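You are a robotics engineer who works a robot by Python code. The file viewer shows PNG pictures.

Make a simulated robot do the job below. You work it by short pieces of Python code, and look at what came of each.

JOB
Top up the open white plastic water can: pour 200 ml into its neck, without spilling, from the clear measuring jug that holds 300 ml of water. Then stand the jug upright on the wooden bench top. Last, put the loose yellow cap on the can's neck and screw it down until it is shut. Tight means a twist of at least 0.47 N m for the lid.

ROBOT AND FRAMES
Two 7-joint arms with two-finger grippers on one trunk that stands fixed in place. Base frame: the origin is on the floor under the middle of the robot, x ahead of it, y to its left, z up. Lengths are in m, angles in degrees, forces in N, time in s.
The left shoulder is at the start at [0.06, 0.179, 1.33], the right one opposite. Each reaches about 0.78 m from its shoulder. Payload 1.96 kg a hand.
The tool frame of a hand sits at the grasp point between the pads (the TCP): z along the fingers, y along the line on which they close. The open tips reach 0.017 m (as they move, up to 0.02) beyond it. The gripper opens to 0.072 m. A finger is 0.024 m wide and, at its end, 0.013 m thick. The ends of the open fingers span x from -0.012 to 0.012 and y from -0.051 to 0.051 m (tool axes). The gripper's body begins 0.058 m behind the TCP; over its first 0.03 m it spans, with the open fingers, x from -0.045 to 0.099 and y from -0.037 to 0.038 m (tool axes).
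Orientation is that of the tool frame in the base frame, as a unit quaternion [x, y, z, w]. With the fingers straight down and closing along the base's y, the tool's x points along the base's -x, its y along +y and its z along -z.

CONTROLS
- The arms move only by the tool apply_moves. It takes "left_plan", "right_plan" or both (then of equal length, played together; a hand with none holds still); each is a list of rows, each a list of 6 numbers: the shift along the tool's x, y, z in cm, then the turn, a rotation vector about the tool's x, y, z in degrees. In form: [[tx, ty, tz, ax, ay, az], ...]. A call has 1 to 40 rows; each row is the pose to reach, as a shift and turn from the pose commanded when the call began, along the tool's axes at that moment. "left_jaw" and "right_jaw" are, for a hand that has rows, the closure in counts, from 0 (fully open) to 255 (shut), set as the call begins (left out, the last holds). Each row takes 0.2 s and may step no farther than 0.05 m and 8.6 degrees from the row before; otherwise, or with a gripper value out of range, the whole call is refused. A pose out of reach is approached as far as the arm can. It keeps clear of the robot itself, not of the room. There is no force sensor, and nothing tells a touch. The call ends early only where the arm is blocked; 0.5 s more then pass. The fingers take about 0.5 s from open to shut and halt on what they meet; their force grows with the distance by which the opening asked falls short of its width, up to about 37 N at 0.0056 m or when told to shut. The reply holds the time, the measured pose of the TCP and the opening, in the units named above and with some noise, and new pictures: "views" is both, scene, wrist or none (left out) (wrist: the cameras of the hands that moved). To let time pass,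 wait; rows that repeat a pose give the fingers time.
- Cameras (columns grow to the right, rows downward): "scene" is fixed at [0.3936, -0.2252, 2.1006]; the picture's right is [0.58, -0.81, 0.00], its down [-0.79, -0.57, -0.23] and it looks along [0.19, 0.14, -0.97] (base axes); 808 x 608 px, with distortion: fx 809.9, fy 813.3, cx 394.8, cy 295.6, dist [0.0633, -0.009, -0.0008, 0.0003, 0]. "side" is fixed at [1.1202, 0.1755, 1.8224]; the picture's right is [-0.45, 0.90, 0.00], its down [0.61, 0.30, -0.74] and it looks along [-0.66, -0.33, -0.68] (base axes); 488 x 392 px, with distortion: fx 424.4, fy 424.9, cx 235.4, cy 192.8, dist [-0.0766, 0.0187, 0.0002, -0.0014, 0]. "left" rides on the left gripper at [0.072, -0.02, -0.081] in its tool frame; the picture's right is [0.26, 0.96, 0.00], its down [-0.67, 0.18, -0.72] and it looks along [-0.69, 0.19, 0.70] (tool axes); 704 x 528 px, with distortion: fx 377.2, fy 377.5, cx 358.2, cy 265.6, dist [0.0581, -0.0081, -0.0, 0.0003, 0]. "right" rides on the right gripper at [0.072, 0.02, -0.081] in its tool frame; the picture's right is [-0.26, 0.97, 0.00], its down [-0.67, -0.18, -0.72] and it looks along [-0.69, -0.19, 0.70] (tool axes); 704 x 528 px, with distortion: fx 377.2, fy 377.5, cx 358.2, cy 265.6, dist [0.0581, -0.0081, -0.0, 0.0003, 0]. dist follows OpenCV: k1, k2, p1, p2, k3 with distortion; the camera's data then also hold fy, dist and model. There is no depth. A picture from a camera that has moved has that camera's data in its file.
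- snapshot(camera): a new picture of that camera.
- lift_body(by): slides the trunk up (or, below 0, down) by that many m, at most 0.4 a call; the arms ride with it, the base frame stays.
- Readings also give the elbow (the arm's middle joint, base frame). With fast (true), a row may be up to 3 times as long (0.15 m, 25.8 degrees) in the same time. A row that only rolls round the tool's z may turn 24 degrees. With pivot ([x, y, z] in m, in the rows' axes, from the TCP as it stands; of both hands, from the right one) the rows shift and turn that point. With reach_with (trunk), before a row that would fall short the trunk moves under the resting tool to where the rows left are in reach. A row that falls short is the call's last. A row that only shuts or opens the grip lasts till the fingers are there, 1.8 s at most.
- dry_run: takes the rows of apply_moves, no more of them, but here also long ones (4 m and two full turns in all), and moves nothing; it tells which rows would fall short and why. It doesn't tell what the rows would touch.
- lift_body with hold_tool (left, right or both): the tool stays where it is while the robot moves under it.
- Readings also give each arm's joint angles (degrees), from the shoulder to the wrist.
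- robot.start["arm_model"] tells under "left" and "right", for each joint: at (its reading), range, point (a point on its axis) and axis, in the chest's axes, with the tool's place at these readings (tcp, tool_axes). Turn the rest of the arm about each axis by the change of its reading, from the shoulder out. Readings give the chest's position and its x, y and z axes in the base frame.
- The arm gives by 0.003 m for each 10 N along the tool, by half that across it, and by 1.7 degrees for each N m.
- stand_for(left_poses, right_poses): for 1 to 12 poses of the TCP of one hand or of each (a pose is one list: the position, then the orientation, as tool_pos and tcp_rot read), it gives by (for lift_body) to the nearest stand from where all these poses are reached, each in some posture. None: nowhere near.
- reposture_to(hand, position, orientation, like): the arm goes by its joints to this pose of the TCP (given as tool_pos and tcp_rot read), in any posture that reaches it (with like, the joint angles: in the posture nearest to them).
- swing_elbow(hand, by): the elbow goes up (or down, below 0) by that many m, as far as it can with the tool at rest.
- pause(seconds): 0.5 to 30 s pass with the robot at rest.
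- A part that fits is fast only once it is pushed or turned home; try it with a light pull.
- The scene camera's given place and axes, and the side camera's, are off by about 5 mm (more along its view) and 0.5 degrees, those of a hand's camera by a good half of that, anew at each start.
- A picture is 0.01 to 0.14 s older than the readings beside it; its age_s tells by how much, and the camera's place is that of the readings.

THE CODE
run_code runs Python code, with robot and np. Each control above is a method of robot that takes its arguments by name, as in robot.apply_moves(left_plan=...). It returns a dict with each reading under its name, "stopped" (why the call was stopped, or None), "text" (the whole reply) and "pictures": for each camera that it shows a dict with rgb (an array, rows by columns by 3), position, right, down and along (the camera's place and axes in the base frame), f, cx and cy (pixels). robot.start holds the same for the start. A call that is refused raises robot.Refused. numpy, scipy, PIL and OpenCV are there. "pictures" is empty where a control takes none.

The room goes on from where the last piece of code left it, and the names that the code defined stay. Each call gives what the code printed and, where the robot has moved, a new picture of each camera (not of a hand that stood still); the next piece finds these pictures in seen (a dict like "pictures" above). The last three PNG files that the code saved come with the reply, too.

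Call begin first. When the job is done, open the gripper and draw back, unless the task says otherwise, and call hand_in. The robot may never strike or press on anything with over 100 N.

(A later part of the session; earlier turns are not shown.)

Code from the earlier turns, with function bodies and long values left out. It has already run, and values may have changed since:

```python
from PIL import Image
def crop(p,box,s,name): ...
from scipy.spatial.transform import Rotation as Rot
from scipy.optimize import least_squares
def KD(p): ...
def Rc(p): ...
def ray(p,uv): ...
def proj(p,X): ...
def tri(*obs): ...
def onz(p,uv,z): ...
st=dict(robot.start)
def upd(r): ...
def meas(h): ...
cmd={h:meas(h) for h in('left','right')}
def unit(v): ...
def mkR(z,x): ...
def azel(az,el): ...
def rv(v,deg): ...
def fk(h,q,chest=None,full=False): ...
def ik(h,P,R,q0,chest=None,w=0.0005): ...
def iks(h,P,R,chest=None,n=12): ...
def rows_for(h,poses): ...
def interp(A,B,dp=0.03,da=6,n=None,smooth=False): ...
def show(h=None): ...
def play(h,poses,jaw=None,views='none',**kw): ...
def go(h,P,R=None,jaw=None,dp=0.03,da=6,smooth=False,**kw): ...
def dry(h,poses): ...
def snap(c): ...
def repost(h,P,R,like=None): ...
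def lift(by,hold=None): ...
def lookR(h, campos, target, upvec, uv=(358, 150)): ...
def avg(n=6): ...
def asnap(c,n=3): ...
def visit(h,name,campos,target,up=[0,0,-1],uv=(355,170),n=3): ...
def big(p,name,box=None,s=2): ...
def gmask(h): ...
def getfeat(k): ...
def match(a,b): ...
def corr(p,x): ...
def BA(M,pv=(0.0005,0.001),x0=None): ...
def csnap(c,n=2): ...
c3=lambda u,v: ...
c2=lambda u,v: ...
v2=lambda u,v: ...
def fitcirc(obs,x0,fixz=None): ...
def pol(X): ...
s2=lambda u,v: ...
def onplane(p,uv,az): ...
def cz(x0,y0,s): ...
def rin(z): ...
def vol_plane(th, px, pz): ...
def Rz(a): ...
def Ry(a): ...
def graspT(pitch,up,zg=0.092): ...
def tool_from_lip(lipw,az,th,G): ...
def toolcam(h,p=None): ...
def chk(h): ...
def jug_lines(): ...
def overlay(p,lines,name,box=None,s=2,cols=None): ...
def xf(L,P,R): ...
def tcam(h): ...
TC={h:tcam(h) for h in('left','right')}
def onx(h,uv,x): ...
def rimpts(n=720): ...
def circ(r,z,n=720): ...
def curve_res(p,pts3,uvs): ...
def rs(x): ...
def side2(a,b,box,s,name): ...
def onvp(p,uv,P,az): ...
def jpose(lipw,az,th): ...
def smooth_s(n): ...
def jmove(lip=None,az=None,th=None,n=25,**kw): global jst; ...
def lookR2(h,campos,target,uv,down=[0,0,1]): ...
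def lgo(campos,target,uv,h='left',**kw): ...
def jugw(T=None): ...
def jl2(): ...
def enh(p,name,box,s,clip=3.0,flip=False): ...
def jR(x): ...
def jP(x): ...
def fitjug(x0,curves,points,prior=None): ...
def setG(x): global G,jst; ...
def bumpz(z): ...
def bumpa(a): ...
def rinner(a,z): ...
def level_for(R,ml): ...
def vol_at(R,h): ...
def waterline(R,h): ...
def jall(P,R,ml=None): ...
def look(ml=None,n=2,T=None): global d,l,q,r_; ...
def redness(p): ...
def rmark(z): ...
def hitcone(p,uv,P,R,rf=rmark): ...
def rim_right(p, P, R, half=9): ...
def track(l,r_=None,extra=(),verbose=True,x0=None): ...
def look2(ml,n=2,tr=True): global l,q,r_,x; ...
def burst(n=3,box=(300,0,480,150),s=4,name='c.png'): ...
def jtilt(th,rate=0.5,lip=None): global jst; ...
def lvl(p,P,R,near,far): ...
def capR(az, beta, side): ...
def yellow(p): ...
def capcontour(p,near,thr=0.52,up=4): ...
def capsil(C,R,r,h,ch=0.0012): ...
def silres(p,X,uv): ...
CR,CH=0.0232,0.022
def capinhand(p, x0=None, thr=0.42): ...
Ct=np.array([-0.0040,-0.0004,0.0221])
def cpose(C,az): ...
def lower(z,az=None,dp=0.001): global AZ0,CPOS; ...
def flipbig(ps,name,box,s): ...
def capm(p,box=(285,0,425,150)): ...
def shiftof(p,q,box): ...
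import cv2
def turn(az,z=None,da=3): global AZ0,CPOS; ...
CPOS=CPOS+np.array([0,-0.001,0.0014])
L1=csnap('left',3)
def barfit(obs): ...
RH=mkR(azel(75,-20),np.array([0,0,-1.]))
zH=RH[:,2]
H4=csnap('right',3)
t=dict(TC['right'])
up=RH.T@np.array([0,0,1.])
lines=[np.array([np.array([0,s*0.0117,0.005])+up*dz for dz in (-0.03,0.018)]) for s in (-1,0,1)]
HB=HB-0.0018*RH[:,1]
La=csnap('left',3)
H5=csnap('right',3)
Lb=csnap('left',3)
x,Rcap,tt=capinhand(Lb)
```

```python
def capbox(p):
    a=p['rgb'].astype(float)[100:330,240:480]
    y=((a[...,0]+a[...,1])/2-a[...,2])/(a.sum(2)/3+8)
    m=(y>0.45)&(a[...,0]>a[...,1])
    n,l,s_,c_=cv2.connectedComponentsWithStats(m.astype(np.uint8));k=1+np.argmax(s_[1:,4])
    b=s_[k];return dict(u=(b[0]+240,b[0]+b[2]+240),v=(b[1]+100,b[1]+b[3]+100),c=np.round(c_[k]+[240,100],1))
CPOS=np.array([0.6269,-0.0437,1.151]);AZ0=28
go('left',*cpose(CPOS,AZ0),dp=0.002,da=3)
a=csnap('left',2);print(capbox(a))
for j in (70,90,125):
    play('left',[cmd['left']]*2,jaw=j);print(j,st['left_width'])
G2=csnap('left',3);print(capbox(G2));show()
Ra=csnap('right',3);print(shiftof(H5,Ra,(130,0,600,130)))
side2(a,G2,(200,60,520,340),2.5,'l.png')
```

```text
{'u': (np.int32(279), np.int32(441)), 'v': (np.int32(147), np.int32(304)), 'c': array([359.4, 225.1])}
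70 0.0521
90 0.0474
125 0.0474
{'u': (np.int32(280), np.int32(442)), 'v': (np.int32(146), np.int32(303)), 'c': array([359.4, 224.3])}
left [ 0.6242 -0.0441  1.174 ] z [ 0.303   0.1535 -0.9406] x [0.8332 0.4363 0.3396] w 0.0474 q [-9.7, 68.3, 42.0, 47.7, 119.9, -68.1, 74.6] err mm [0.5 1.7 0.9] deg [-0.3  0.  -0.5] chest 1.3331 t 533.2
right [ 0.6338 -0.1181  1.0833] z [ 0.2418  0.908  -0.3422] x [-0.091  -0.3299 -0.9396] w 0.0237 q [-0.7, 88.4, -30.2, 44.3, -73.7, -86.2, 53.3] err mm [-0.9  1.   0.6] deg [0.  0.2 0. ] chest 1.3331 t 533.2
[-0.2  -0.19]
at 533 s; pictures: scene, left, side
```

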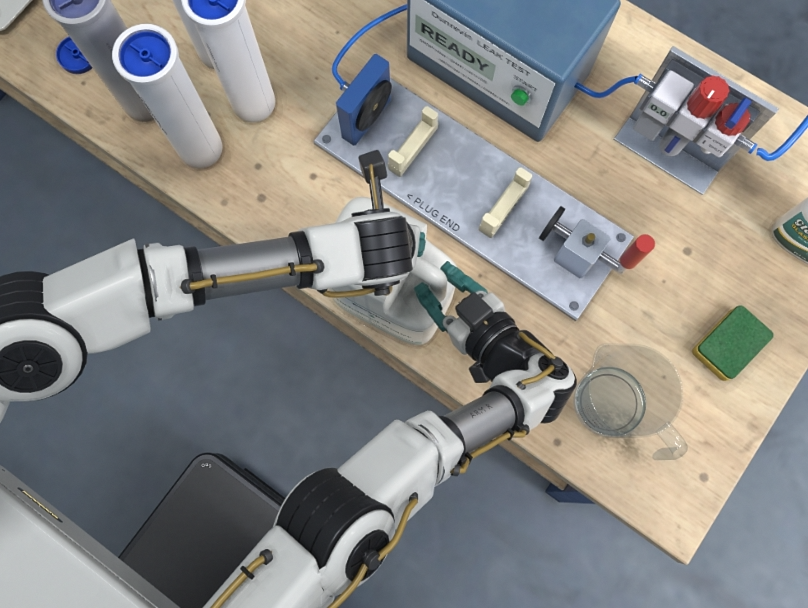

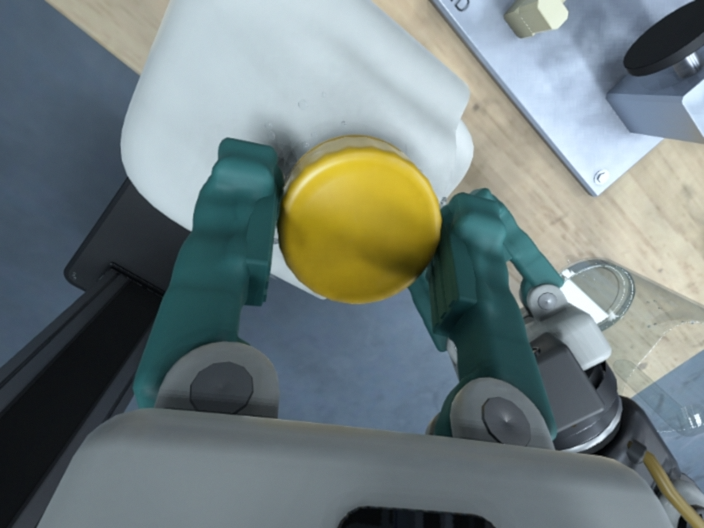

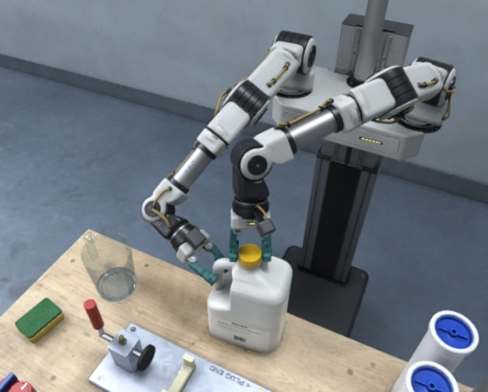

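```python
def yawerr(h): 
    return np.degrees(Rot.from_matrix(meas(h)[1]@cmd[h][1].T).as_rotvec())
C0=CPOS.copy();A0=AZ0;DC=np.array([0,-0.0018,-0.0016])
def cat(az): return C0+DC*(A0-az)/100
def turn2(az,da=3,jaw=None):
    global AZ0
    n=int(max(1,np.ceil(abs(az-AZ0)/da)))
    r=play('left',[cpose(cat(a),a) for a in AZ0+(az-AZ0)*np.arange(1,n+1)/n],jaw=jaw);AZ0=az;return r
LOG=[]
def step(az,**k):
    r=turn2(az,**k);l=csnap('left',2);rr=csnap('right',2);LOG.append((az,l,rr))
    s=shiftof(Ra,rr,(130,0,600,130));sb=shiftof(Ra,rr,(0,50,190,240))
    ye=yawerr('left')
    print(az,'Lrot',np.round(ye,2),'Lpos',np.round((meas('left')[0]-cmd['left'][0])*1000,1),'w',st['left_width'],'Rrot',np.round(yawerr('right'),2),'can in R',s,'room in R',sb,capbox(l)['c'],r['stopped'])
    return ye[2],s
for az in (10,-10,-30,-50,-72):
    ye,s=step(az)
    if ye>0.8 or s is None or abs(s).max()>8: break
def strip(ps,name,box,s,ncol=3):
    ims=[Image.fromarray(p['rgb']).crop(box) for p in ps];ims=[i.resize((int(i.width*s),int(i.height*s)),Image.LANCZOS) for i in ims]
    w,h=ims[0].size;nr=-(-len(ims)//ncol);o=Image.new('RGB',(w*min(ncol,len(ims)),h*nr))
    for k,i in enumerate(ims):o.paste(i,(k%ncol*w,k//ncol*h))
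    o.save(name)
strip([G2]+[l for _,l,_ in LOG],'l.png',(270,125,450,225),4,2)
```

```text
10 Lrot [-0.28  0.2   0.09] Lpos [0.6 1.9 1. ] w 0.0474 Rrot [-0.01  0.21 -0.03] can in R [0.1  0.15] room in R [0.12 0.16] [359.1 224.3] None
-10 Lrot [-0.04  0.11 -0.26] Lpos [-0.5  2.5  1.3] w 0.0474 Rrot [-0.06  0.21  0.27] can in R [-0.31  0.2 ] room in R [-0.63  0.58] [358.8 224.1] None
-30 Lrot [-0.12 -0.   -0.04] Lpos [0.2 2.4 0.4] w 0.0474 Rrot [-0.06  0.21  0.27] can in R [-0.17  0.3 ] room in R [-0.42  0.57] [358.9 224.1] None
-50 Lrot [-0.01 -0.06  0.16] Lpos [0.3 3.  0.1] w 0.0474 Rrot [-0.02  0.16  0.33] can in R [-0.46  0.38] room in R [-1.09  0.73] [358.8 223.9] None
-72 Lrot [-0.04  0.05 -0.33] Lpos [0.7 3.  0.8] w 0.0474 Rrot [-0.07  0.29  0.01] can in R [0.05 0.45] room in R [-0.04  0.54] [358.6 224.2] None
at 542 s; pictures: scene, left, side, l.png
```

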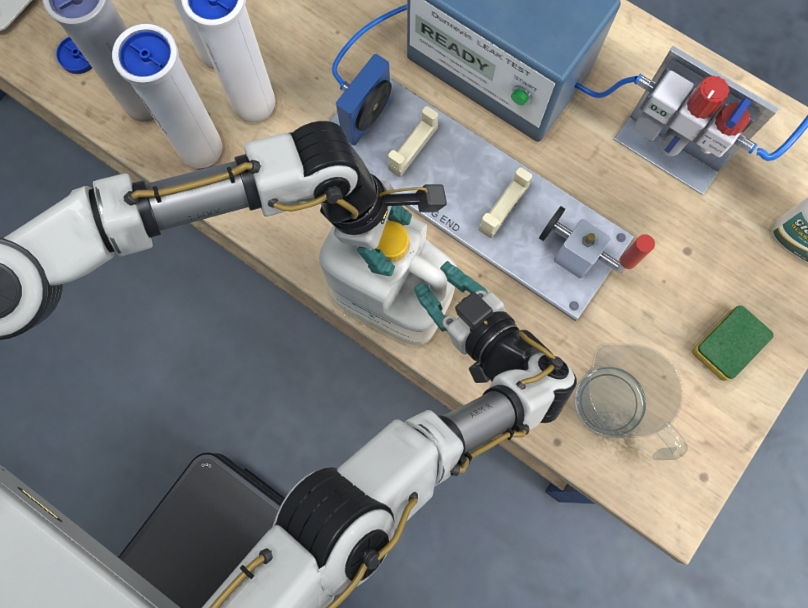

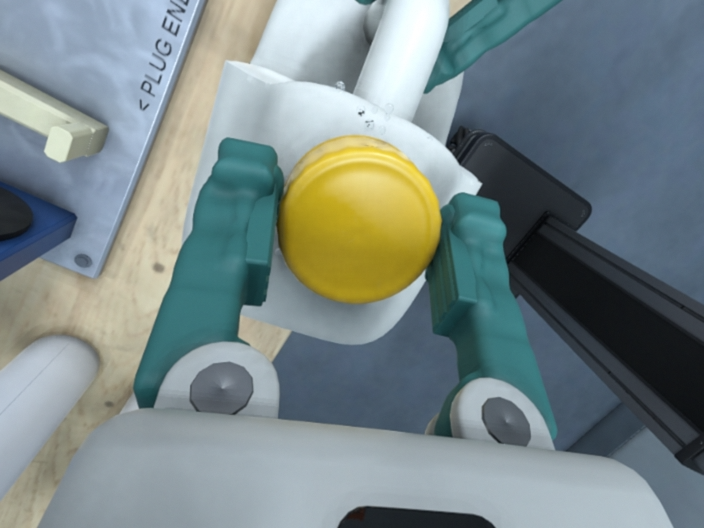

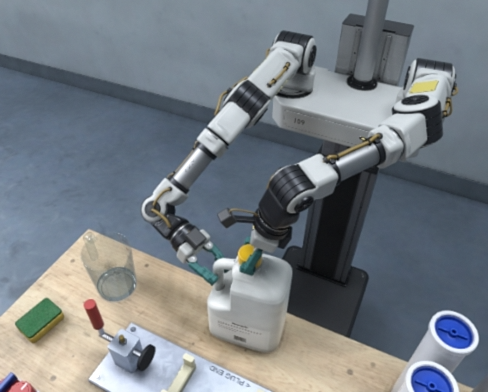

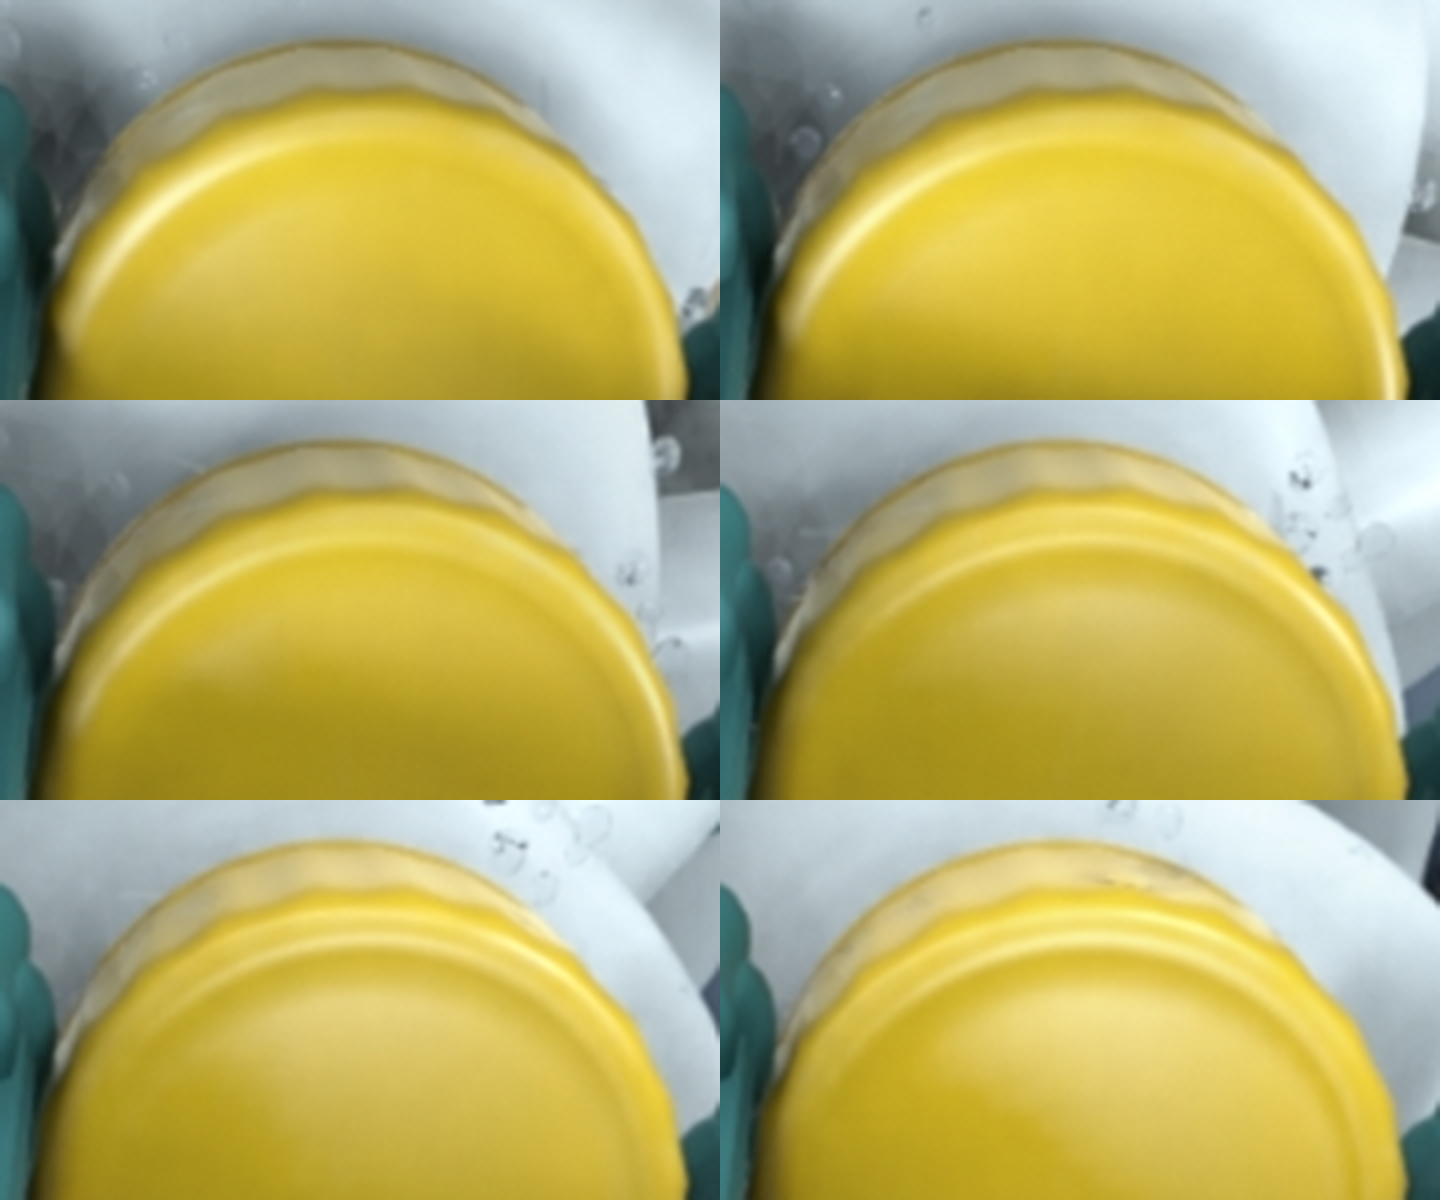

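```python
def regrip(az=28,dz=-0.0011):
    global C0,A0,AZ0,LOG,Ra
    play('left',[cmd['left']]*3,jaw=20)
    a=csnap('left',2);print('open at',AZ0,capbox(a),st['left_width'])
    C0=C0+np.array([0,0,dz])
    turn2(az,da=6)
    a=csnap('left',2);print('open at',AZ0,capbox(a))
    for j in (70,90,125): play('left',[cmd['left']]*2,jaw=j)
    g=csnap('left',3);print('gripped',capbox(g),st['left_width'],np.round(yawerr('left'),2));Ra=csnap('right',3);LOG=[(az,g,Ra)]
regrip()
for az in (13,-2,-17,-27,-37,-47,-57,-67):
    ye,s=step(az)
    if ye>0.6 or s is None or abs(s).max()>4: break
strip([l for _,l,_ in LOG],'l.png',(270,125,450,205),3,3)
```

```text
open at -72 {'u': (np.int32(274), np.int32(438)), 'v': (np.int32(145), np.int32(303)), 'c': array([355.1, 223.9])} 0.066
open at 28 {'u': (np.int32(278), np.int32(440)), 'v': (np.int32(141), np.int32(298)), 'c': array([358.3, 219.4])}
gripped {'u': (np.int32(281), np.int32(441)), 'v': (np.int32(141), np.int32(298)), 'c': array([360. , 219.5])} 0.0471 [ 0.04  0.31 -0.01]
13 Lrot [0.02 0.05 0.07] Lpos [-1.6  1.8  1.9] w 0.0471 Rrot [-0.12  0.21 -0.14] can in R [0.8  0.17] room in R [ 1.6  -0.19] [359.8 219.4] None
-2 Lrot [0.09 0.08 0.15] Lpos [-0.7  2.3  2.1] w 0.0471 Rrot [-0.08  0.15 -0.08] can in R [0.67 0.23] room in R [ 1.33 -0.04] [359.5 219.2] None
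-17 Lrot [-0.04  0.09  0.05] Lpos [-1.   2.3  1.9] w 0.0471 Rrot [-0.08  0.15 -0.08] can in R [0.59 0.27] room in R [1.24 0.03] [359.4 219.1] None
-27 Lrot [-0.01  0.13  0.58] Lpos [-0.8  2.1  2.6] w 0.0471 Rrot [-0.07  0.25 -0.21] can in R [0.37 0.8 ] room in R [ 2.31 -0.12] [359.5 219.1] None
-37 Lrot [0.23 0.07 0.97] Lpos [0.2 3.1 1.4] w 0.0469 Rrot [ 0.12  0.31 -0.05] can in R [-1.23  3.45] room in R [1.34 0.82] [360.4 215.8] None
at 556 s; pictures: scene, left, side, l.png
```

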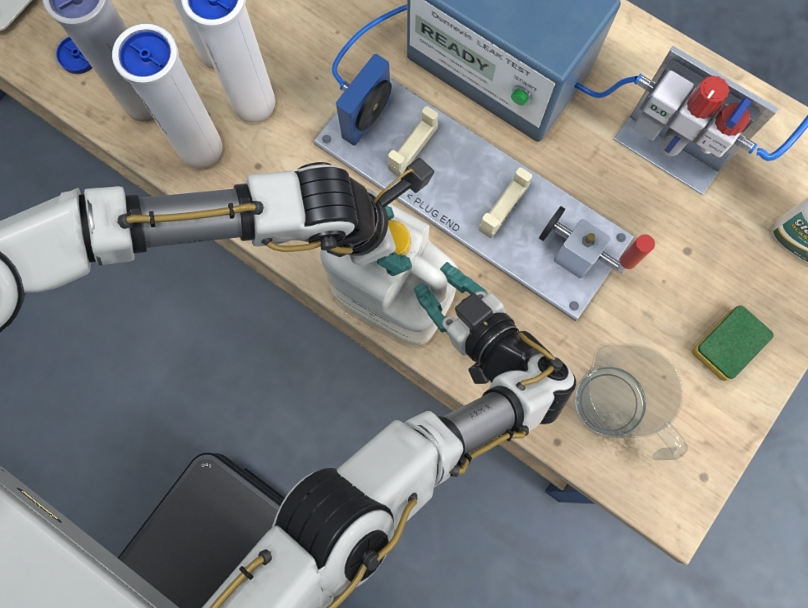

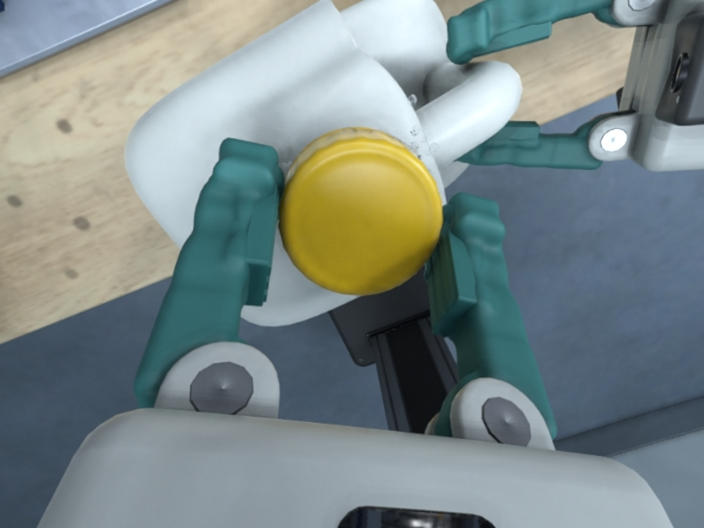

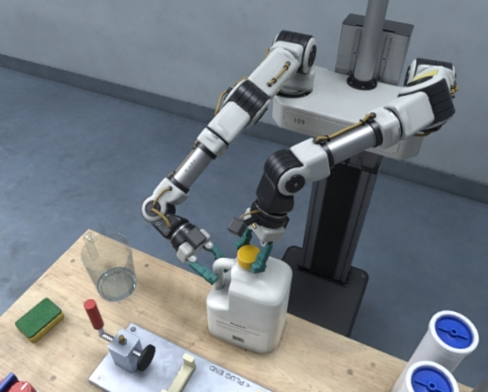

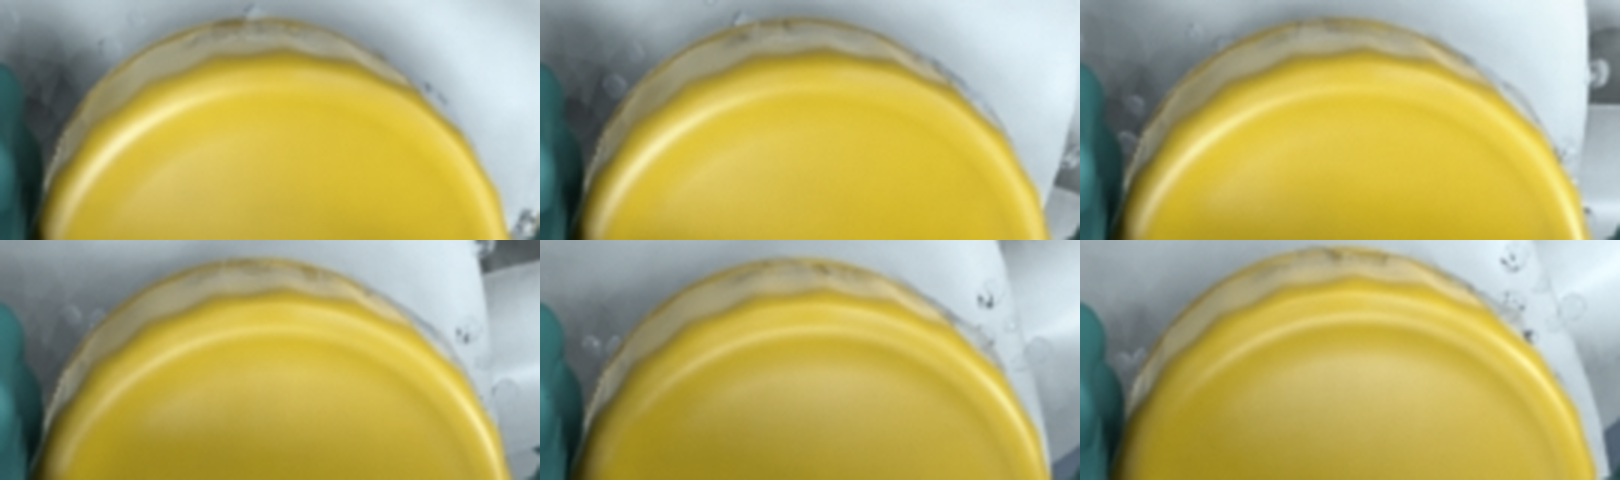

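```python
def knurl(p):
    # outline of the top face's upper arc -> radius against angle -> phase of the knurls
    a=p['rgb'].astype(np.float32);y=((a[...,0]+a[...,1])/2-a[...,2])/(a.sum(2)/3+8)
    c=capbox(p)['c'];th=np.radians(np.arange(-135,-55,0.5));rs=np.arange(66,90,0.1)
    U=(c[0]+np.outer(np.cos(th),rs)).astype(np.float32);V=(c[1]+np.outer(np.sin(th),rs)).astype(np.float32)
    Y=cv2.remap(cv2.GaussianBlur(y,(0,0),0.7),U,V,cv2.INTER_LINEAR)
    g=-np.gradient(Y,axis=1);g=np.clip(g-0.5*g.max(1,keepdims=True),0,None);r=(g*rs).sum(1)/g.sum(1)
    t=np.degrees(th);r=r-np.polyval(np.polyfit(t,r,3),t)
    best=max(((abs((r*np.exp(-2j*np.pi*t/P)).sum()),P) for P in np.arange(14,22,0.1)))
    P=17.5;z=(r*np.exp(-2j*np.pi*(t+95)/P)).sum()
    return round(-np.angle(z)/2/np.pi*P,2),round(best[1],1),round(abs(z)/len(t)*2,2)
for az,l,_ in LOG: print(az,knurl(l))
for az in (-40,-43,-46):
    ye,s=step(az,da=1.5);print('   knurl',knurl(LOG[-1][1]))
    if ye>1.6 or s is None or abs(s).max()>10: break
strip([l for _,l,_ in LOG[-6:]],'l.png',(270,115,450,205),3,3)
strip([LOG[0][2],LOG[-1][2]],'r.png',(150,0,600,380),1.8,2)
```

```text
28 (np.float64(8.09), np.float64(18.0), np.float64(0.77))
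13 (np.float64(6.34), np.float64(18.2), np.float64(0.85))
-2 (np.float64(6.97), np.float64(18.2), np.float64(1.3))
-17 (np.float64(7.24), np.float64(17.1), np.float64(0.87))
-27 (np.float64(7.98), np.float64(17.0), np.float64(0.87))
-37 (np.float64(4.76), np.float64(17.4), np.float64(1.06))
-40 Lrot [ 0.25 -0.25  1.13] Lpos [0.5 3.3 1.4] w 0.0469 Rrot [0.01 0.34 0.06] can in R [-6.56  3.68] room in R [0.88 1.55] [360.8 214.3] None
   knurl (np.float64(3.64), np.float64(17.0), np.float64(0.86))
-43 Lrot [ 0.2  -0.44  1.16] Lpos [0.9 2.7 1.6] w 0.0461 Rrot [-0.05  0.42  0.1 ] can in R [-6.87  5.86] room in R [0.6  1.97] [361.  213.7] None
   knurl (np.float64(3.14), np.float64(16.6), np.float64(0.82))
-46 Lrot [ 0.2  -0.38  1.43] Lpos [1.  2.9 1.6] w 0.0461 Rrot [-0.2   0.5   0.16] can in R [-7.46  5.95] room in R [0.08 2.38] [361.2 213.2] None
   knurl (np.float64(2.4), np.float64(16.5), np.float64(0.72))
at 559 s; pictures: scene, left, side, l.png, r.png
```

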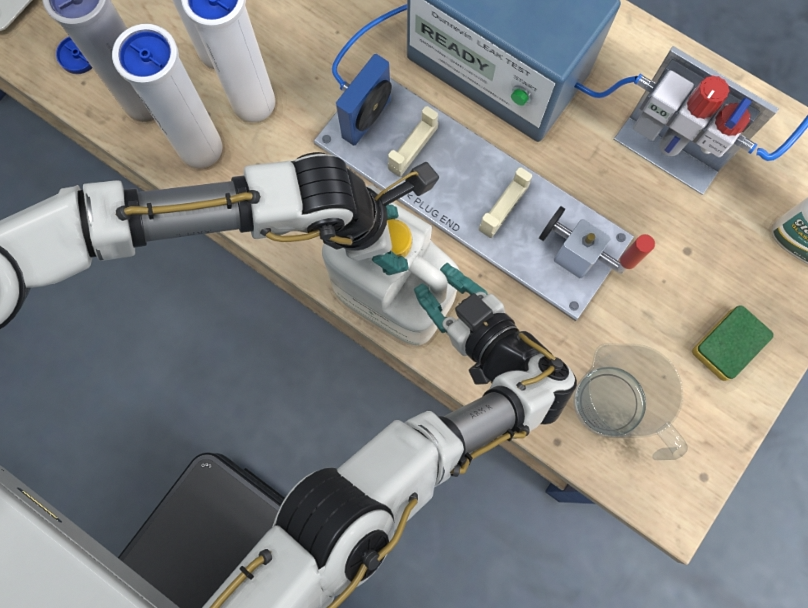

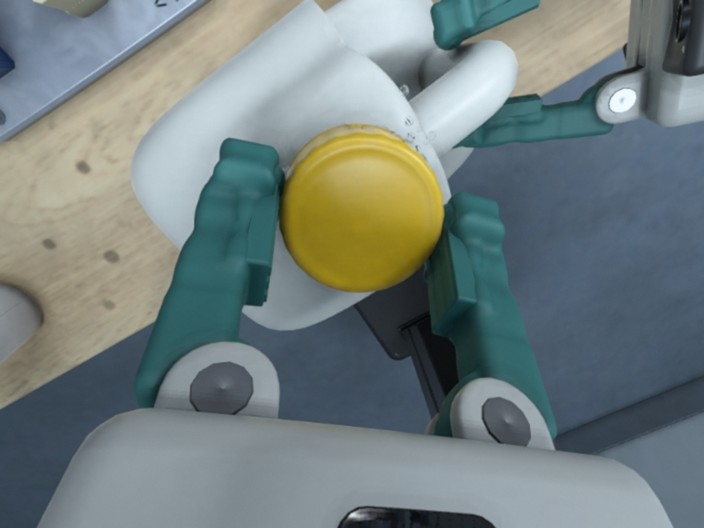

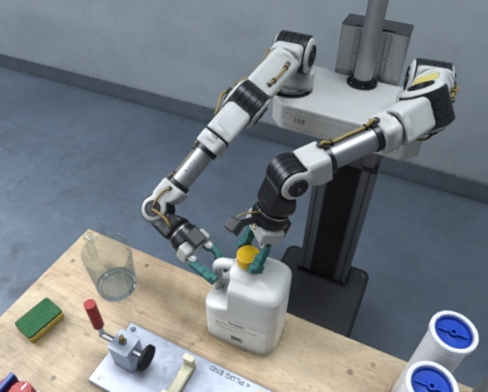

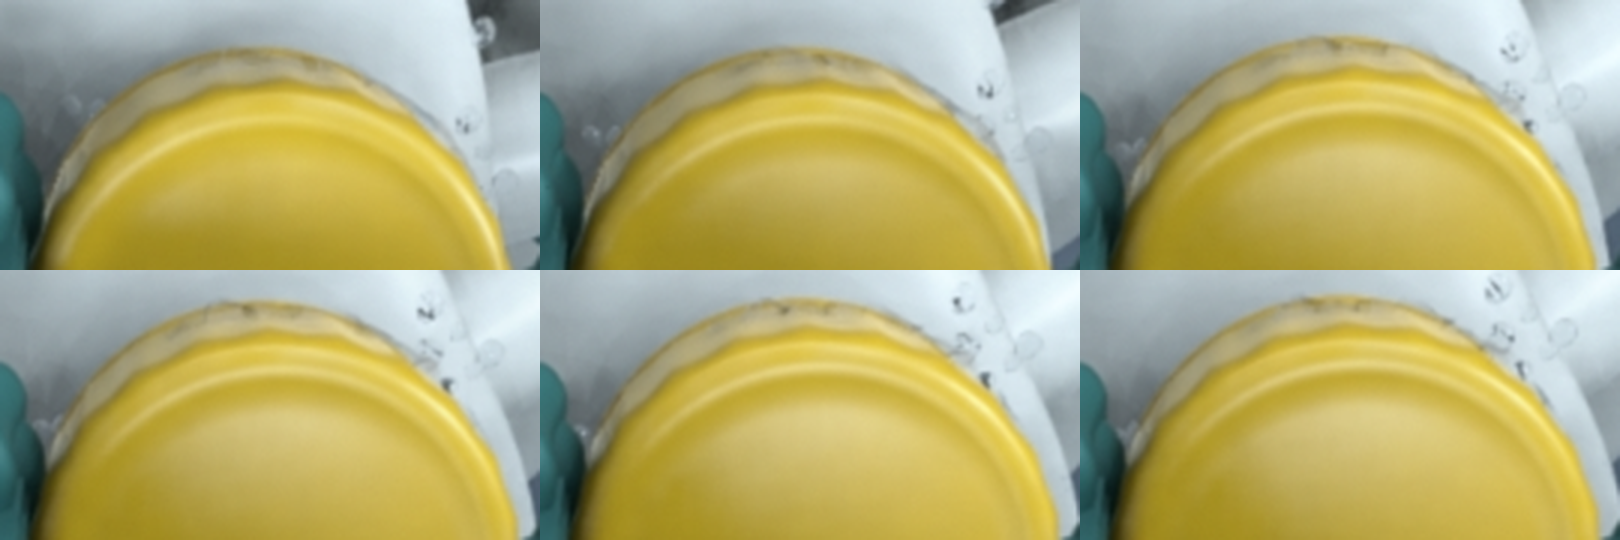

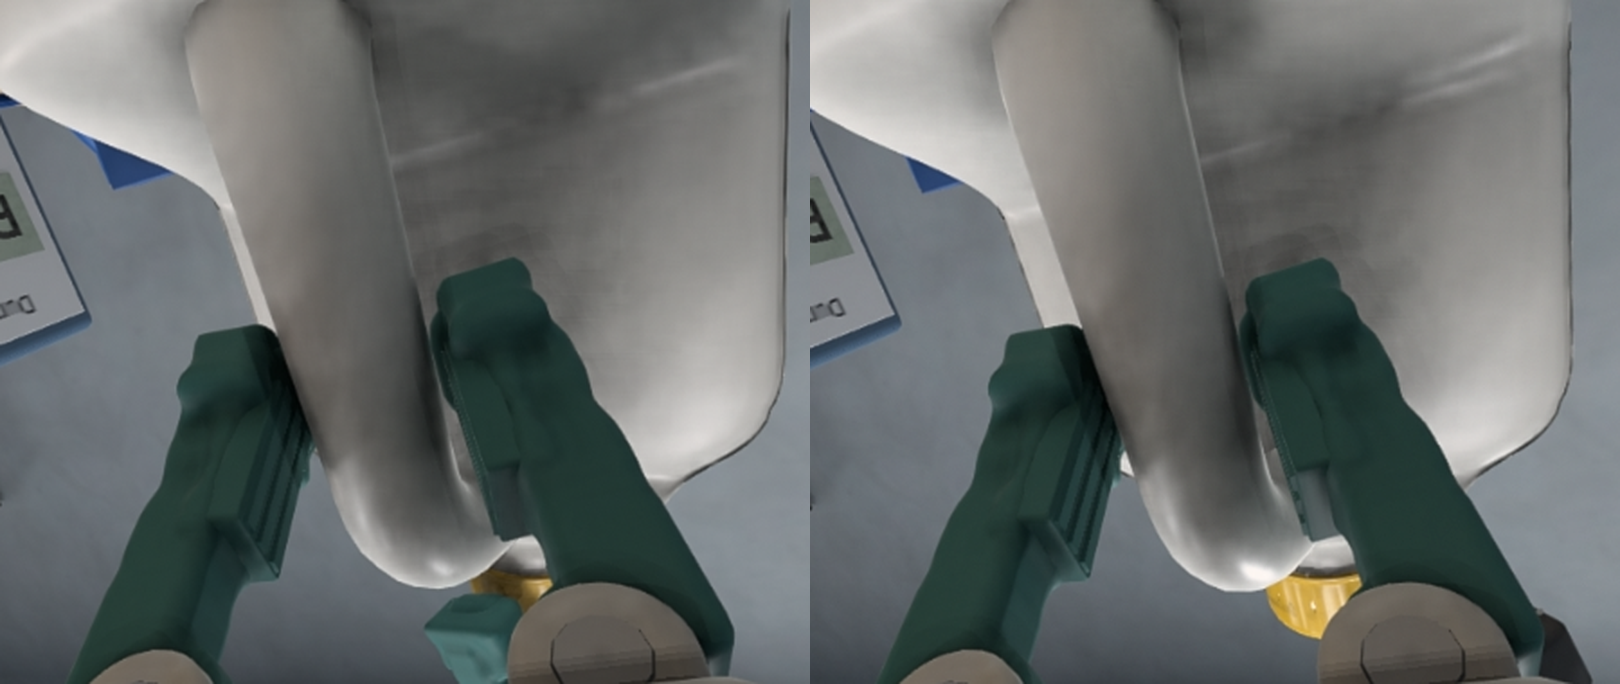

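```python
def campose_delta(p,q,zb=0.9):
    # small motion of the left camera between two pictures, from tracked features on bench / floor
    g1=cv2.cvtColor(p['rgb'],cv2.COLOR_RGB2GRAY);g2=cv2.cvtColor(q['rgb'],cv2.COLOR_RGB2GRAY)
    cl=cv2.createCLAHE(2.0,(4,4));g1=cl.apply(g1);g2=cl.apply(g2)
    a=p['rgb'].astype(int);wood=((a[...,0]-a[...,2])>20)&((a[...,0]-a[...,2])<90)&(a[...,2]>110)
    m=cv2.morphologyEx(wood.astype(np.uint8),cv2.MORPH_CLOSE,np.ones((17,17),np.uint8));m[110:320,260:460]=0
    m=cv2.erode(m,np.ones((21,21),np.uint8))
    pts=cv2.goodFeaturesToTrack(g1,300,0.01,7,mask=m,blockSize=7)
    n,ok,er=cv2.calcOpticalFlowPyrLK(g1,g2,pts,None,winSize=(21,21),maxLevel=3)
    b,ok2,_=cv2.calcOpticalFlowPyrLK(g2,g1,n,None,winSize=(21,21),maxLevel=3)
    k=(ok[:,0]==1)&(np.linalg.norm(b-pts,axis=2)[:,0]<0.3);u1=pts[k,0];u2=n[k,0]
    def on(u):
        o,d=ray(p,u);return o+d*(zb-o[2])/d[2]
    X=np.array([on(u) for u in u1]);T=meas('left')[0]
    def rs(x):
        R=Rot.from_rotvec(np.radians(x[:3])).as_matrix();Y=(X-T-x[3:]/1000)@R+T
        return np.r_[(proj(p,Y)-u2).ravel(),x[3:]*0.1]
    s=least_squares(rs,np.zeros(6),loss='cauchy',f_scale=0.4,jac=lambda x:np.stack([(rs(x+d)-rs(x-d))/0.02 for d in np.eye(6)*0.01],1))
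    return np.round(s.x,2),len(X),round(np.median(abs(s.fun)),2)
ld=csnap('left',4);y1=yawerr('left');Rld=csnap('right',2)
play('left',[cmd['left']]*4,jaw=20)
un=csnap('left',4);y2=yawerr('left');Run=csnap('right',2)
print(np.round(y1,2),np.round(y2,2),campose_delta(ld,un),capbox(un))
show()
side2(ld,un,(0,0,704,400),1.2,'l.png')
```

```text
[ 0.2  -0.38  1.43] [-0.14  0.28 -0.1 ] (array([-0.14,  0.18, -2.15, -2.55, -1.41, -1.8 ]), 102, np.float64(0.33)) {'u': (np.int32(269), np.int32(436)), 'v': (np.int32(125), np.int32(289)), 'c': array([351.3, 209. ])}
left [ 0.6233 -0.0404  1.1714] z [ 0.2326 -0.2488 -0.9402] x [ 0.6532 -0.6762  0.3406] w 0.0663 q [9.1, 72.1, 62.5, 58.4, 122.2, -57.7, -5.4] err mm [-0.7  2.2  0.5] deg [-0.1  0.3 -0.1] chest 1.3328 t 559.9
right [ 0.6332 -0.1179  1.0836] z [ 0.2364  0.909  -0.3434] x [-0.0931 -0.3306 -0.9392] w 0.0231 q [-0.6, 88.6, -30.4, 43.7, -74.0, -86.4, 53.7] err mm [-1.5  1.2  0.9] deg [0.  0.4 0.3] chest 1.3328 t 559.9
at 560 s; pictures: scene, left, side
```

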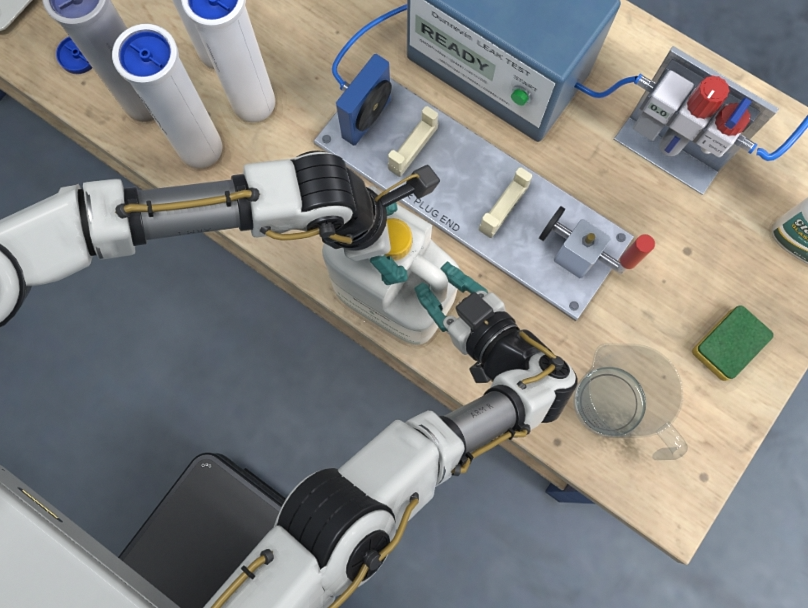

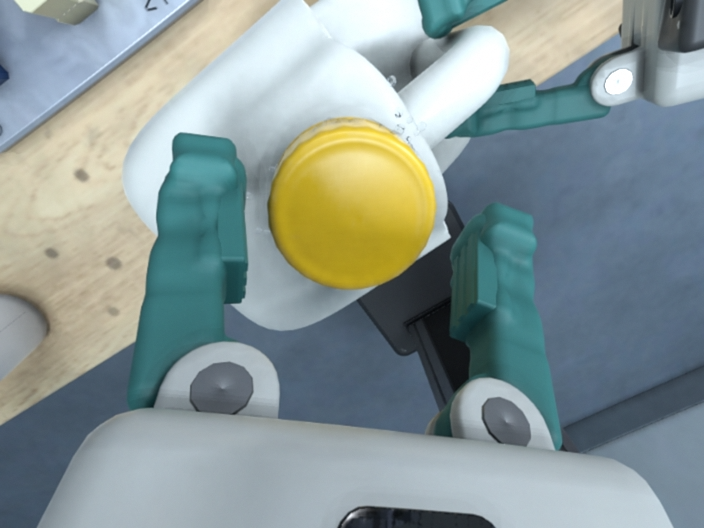

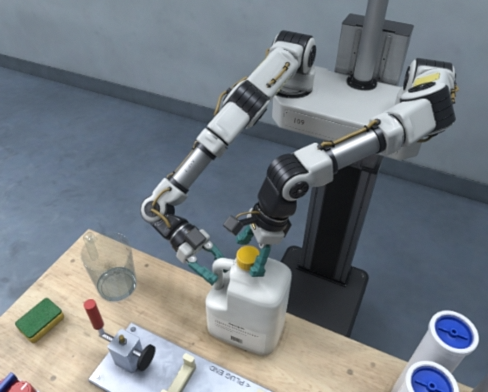

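```python
Cn=cat(AZ0)+np.array([0.005,-0.0007,0.0005]);
go('left',*cpose(Cn,AZ0),dp=0.002)
C0=Cn.copy();A0=AZ0;DC=np.array([0,-0.0018,0]);turn2(-20,da=5)
a=csnap('left',2);print(capbox(a))
def capoff(p,ref=(359.4,223.5)):
    c=capbox(p)['c'];R=cmd['left'][1];t=TC['left']
    def hit(uv):
        o,d=ray(t,uv);d=R@d;return d*(-0.098/d[2])
    return hit(c)-hit(ref)
o=capoff(a);print(o*1000)
C0=C0+o;go('left',*cpose(cat(AZ0),AZ0),dp=0.002)
a=csnap('left',2);print(capbox(a),capoff(a)*1000)
for j in (70,90,125): play('left',[cmd['left']]*2,jaw=j)
g=csnap('left',3);print('gripped',capbox(g),st['left_width'],np.round(yawerr('left'),2),knurl(g));Ra=csnap('right',3);LOG=[(AZ0,g,Ra)]
for az in (-22,-24,-26):
    ye,s=step(az,da=1);print('   knurl',knurl(LOG[-1][1]),campose_delta(g,LOG[-1][1]))
    if ye>1.2: break
strip([l for _,l,_ in LOG],'l.png',(260,60,520,320),2.5,2)
```

```text
{'u': (np.int32(279), np.int32(442)), 'v': (np.int32(145), np.int32(303)), 'c': array([359.6, 223.6])}
[-0.0363 -0.052   0.    ]
{'u': (np.int32(278), np.int32(441)), 'v': (np.int32(145), np.int32(303)), 'c': array([358.6, 223.7])} [-0.0281  0.2254  0.    ]
gripped {'u': (np.int32(279), np.int32(442)), 'v': (np.int32(143), np.int32(301)), 'c': array([359.2, 221.8])} 0.0468 [ 0.14 -0.16 -0.21] (np.float64(-2.71), np.float64(14.0), np.float64(0.3))
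-22 Lrot [-0.08 -0.25  0.94] Lpos [0.8 1.1 1.4] w 0.0468 Rrot [ 0.06  0.38 -0.01] can in R [0.58 0.22] room in R [ 1.58 -0.69] [359.2 221.8] None
   knurl (np.float64(-3.0), np.float64(14.0), np.float64(0.18)) (array([-0.06, -0.1 , -0.59, -0.01,  0.17,  0.32]), 282, np.float64(0.16))
-24 Lrot [-0.09 -0.19  1.04] Lpos [1.3 1.9 0.7] w 0.0468 Rrot [0.12 0.35 0.17] can in R [-0.51  2.72] room in R [-0.22 -0.24] [359.2 221.8] None
   knurl (np.float64(-4.13), np.float64(14.0), np.float64(0.34)) (array([-0.18, -0.19, -2.34,  0.92,  0.37,  0.21]), 219, np.float64(0.23))
-26 Lrot [-0.09 -0.51  1.26] Lpos [1.5 1.8 0.8] w 0.0468 Rrot [0.01 0.38 0.29] can in R [-0.73  4.72] room in R [-1.22  0.26] [359.3 221.7] None
   knurl (np.float64(-4.42), np.float64(14.0), np.float64(0.22)) (array([-0.1 , -0.38, -4.41,  0.68, -0.67,  0.02]), 120, np.float64(0.27))
at 568 s; pictures: scene, left, side, l.png
```

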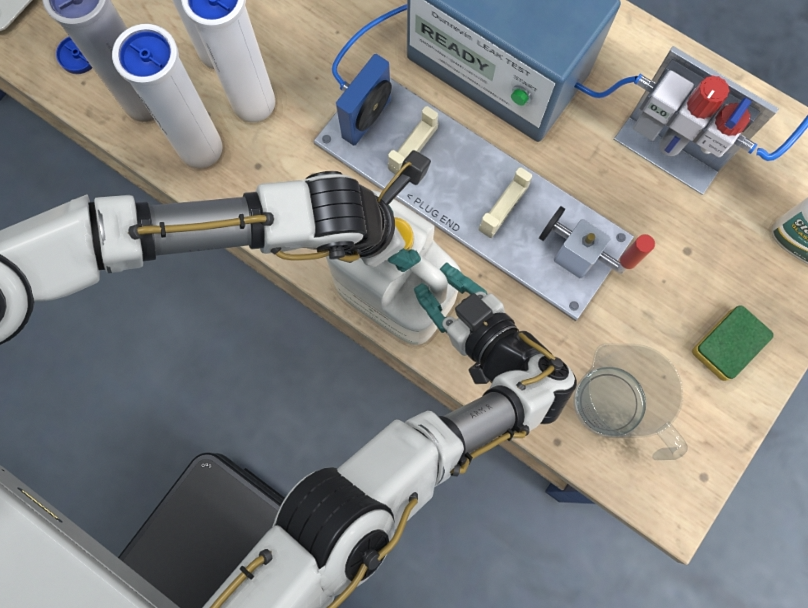

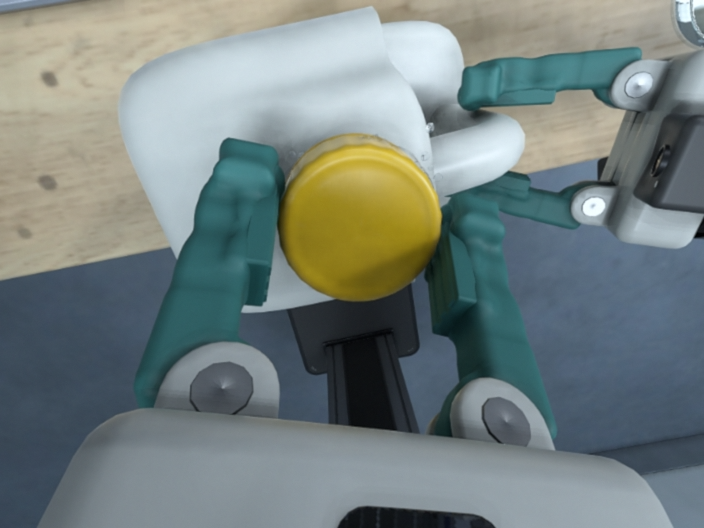

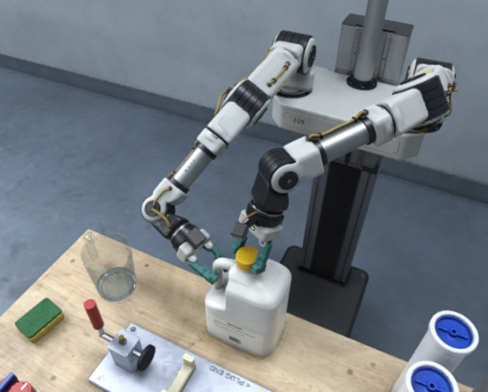

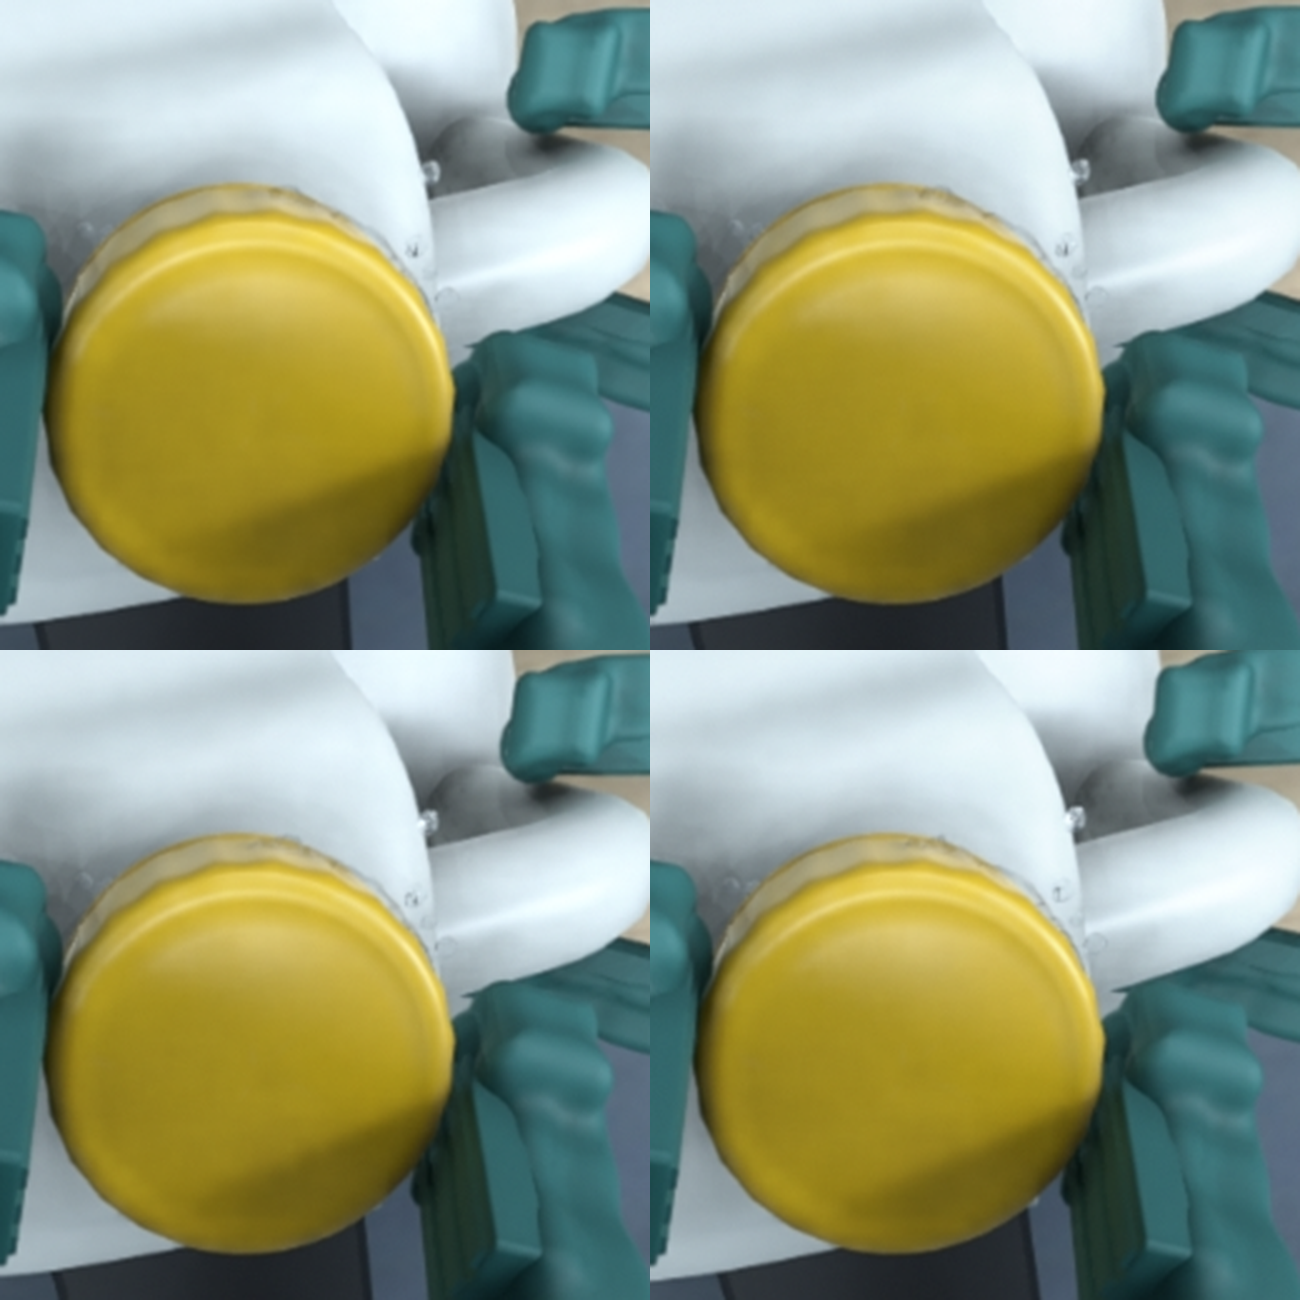

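```python
turn2(AZ0+1.0,da=1)
play('left',[cmd['left']]*4,jaw=10)
P,R=cmd['left'];go('left',P+np.array([-0.005,0,0.05]),dp=0.012,smooth=True)
a=csnap('left',2)
for j in (175,155,115): play('right',[cmd['right']]*2,jaw=j)
b=csnap('left',2);print(shiftof(a,b,(230,20,470,200)))
go('right',HB-0.075*zH,RH,dp=0.012,smooth=True)
show()
```

```text
[-0.3   0.09]
left [ 0.6238 -0.0431  1.2253] z [ 0.3149 -0.1444 -0.9381] x [ 0.8501 -0.3967  0.3464] w 0.0695 q [6.3, 64.0, 59.2, 59.7, 121.3, -60.4, 20.0] err mm [0.5 1.1 3.9] deg [-0.  -0.3  0. ] chest 1.3328 t 576.2
right [ 0.6172 -0.1811  1.1067] z [ 0.2424  0.9075 -0.343 ] x [-0.0921 -0.3305 -0.9393] w 0.0391 q [4.0, 84.3, -33.0, 49.5, -76.1, -93.4, 51.0] err mm [-0.4  1.6  0. ] deg [-0.   0.2 -0. ] chest 1.3328 t 576.2
at 576 s; pictures: scene, right, left, side
```

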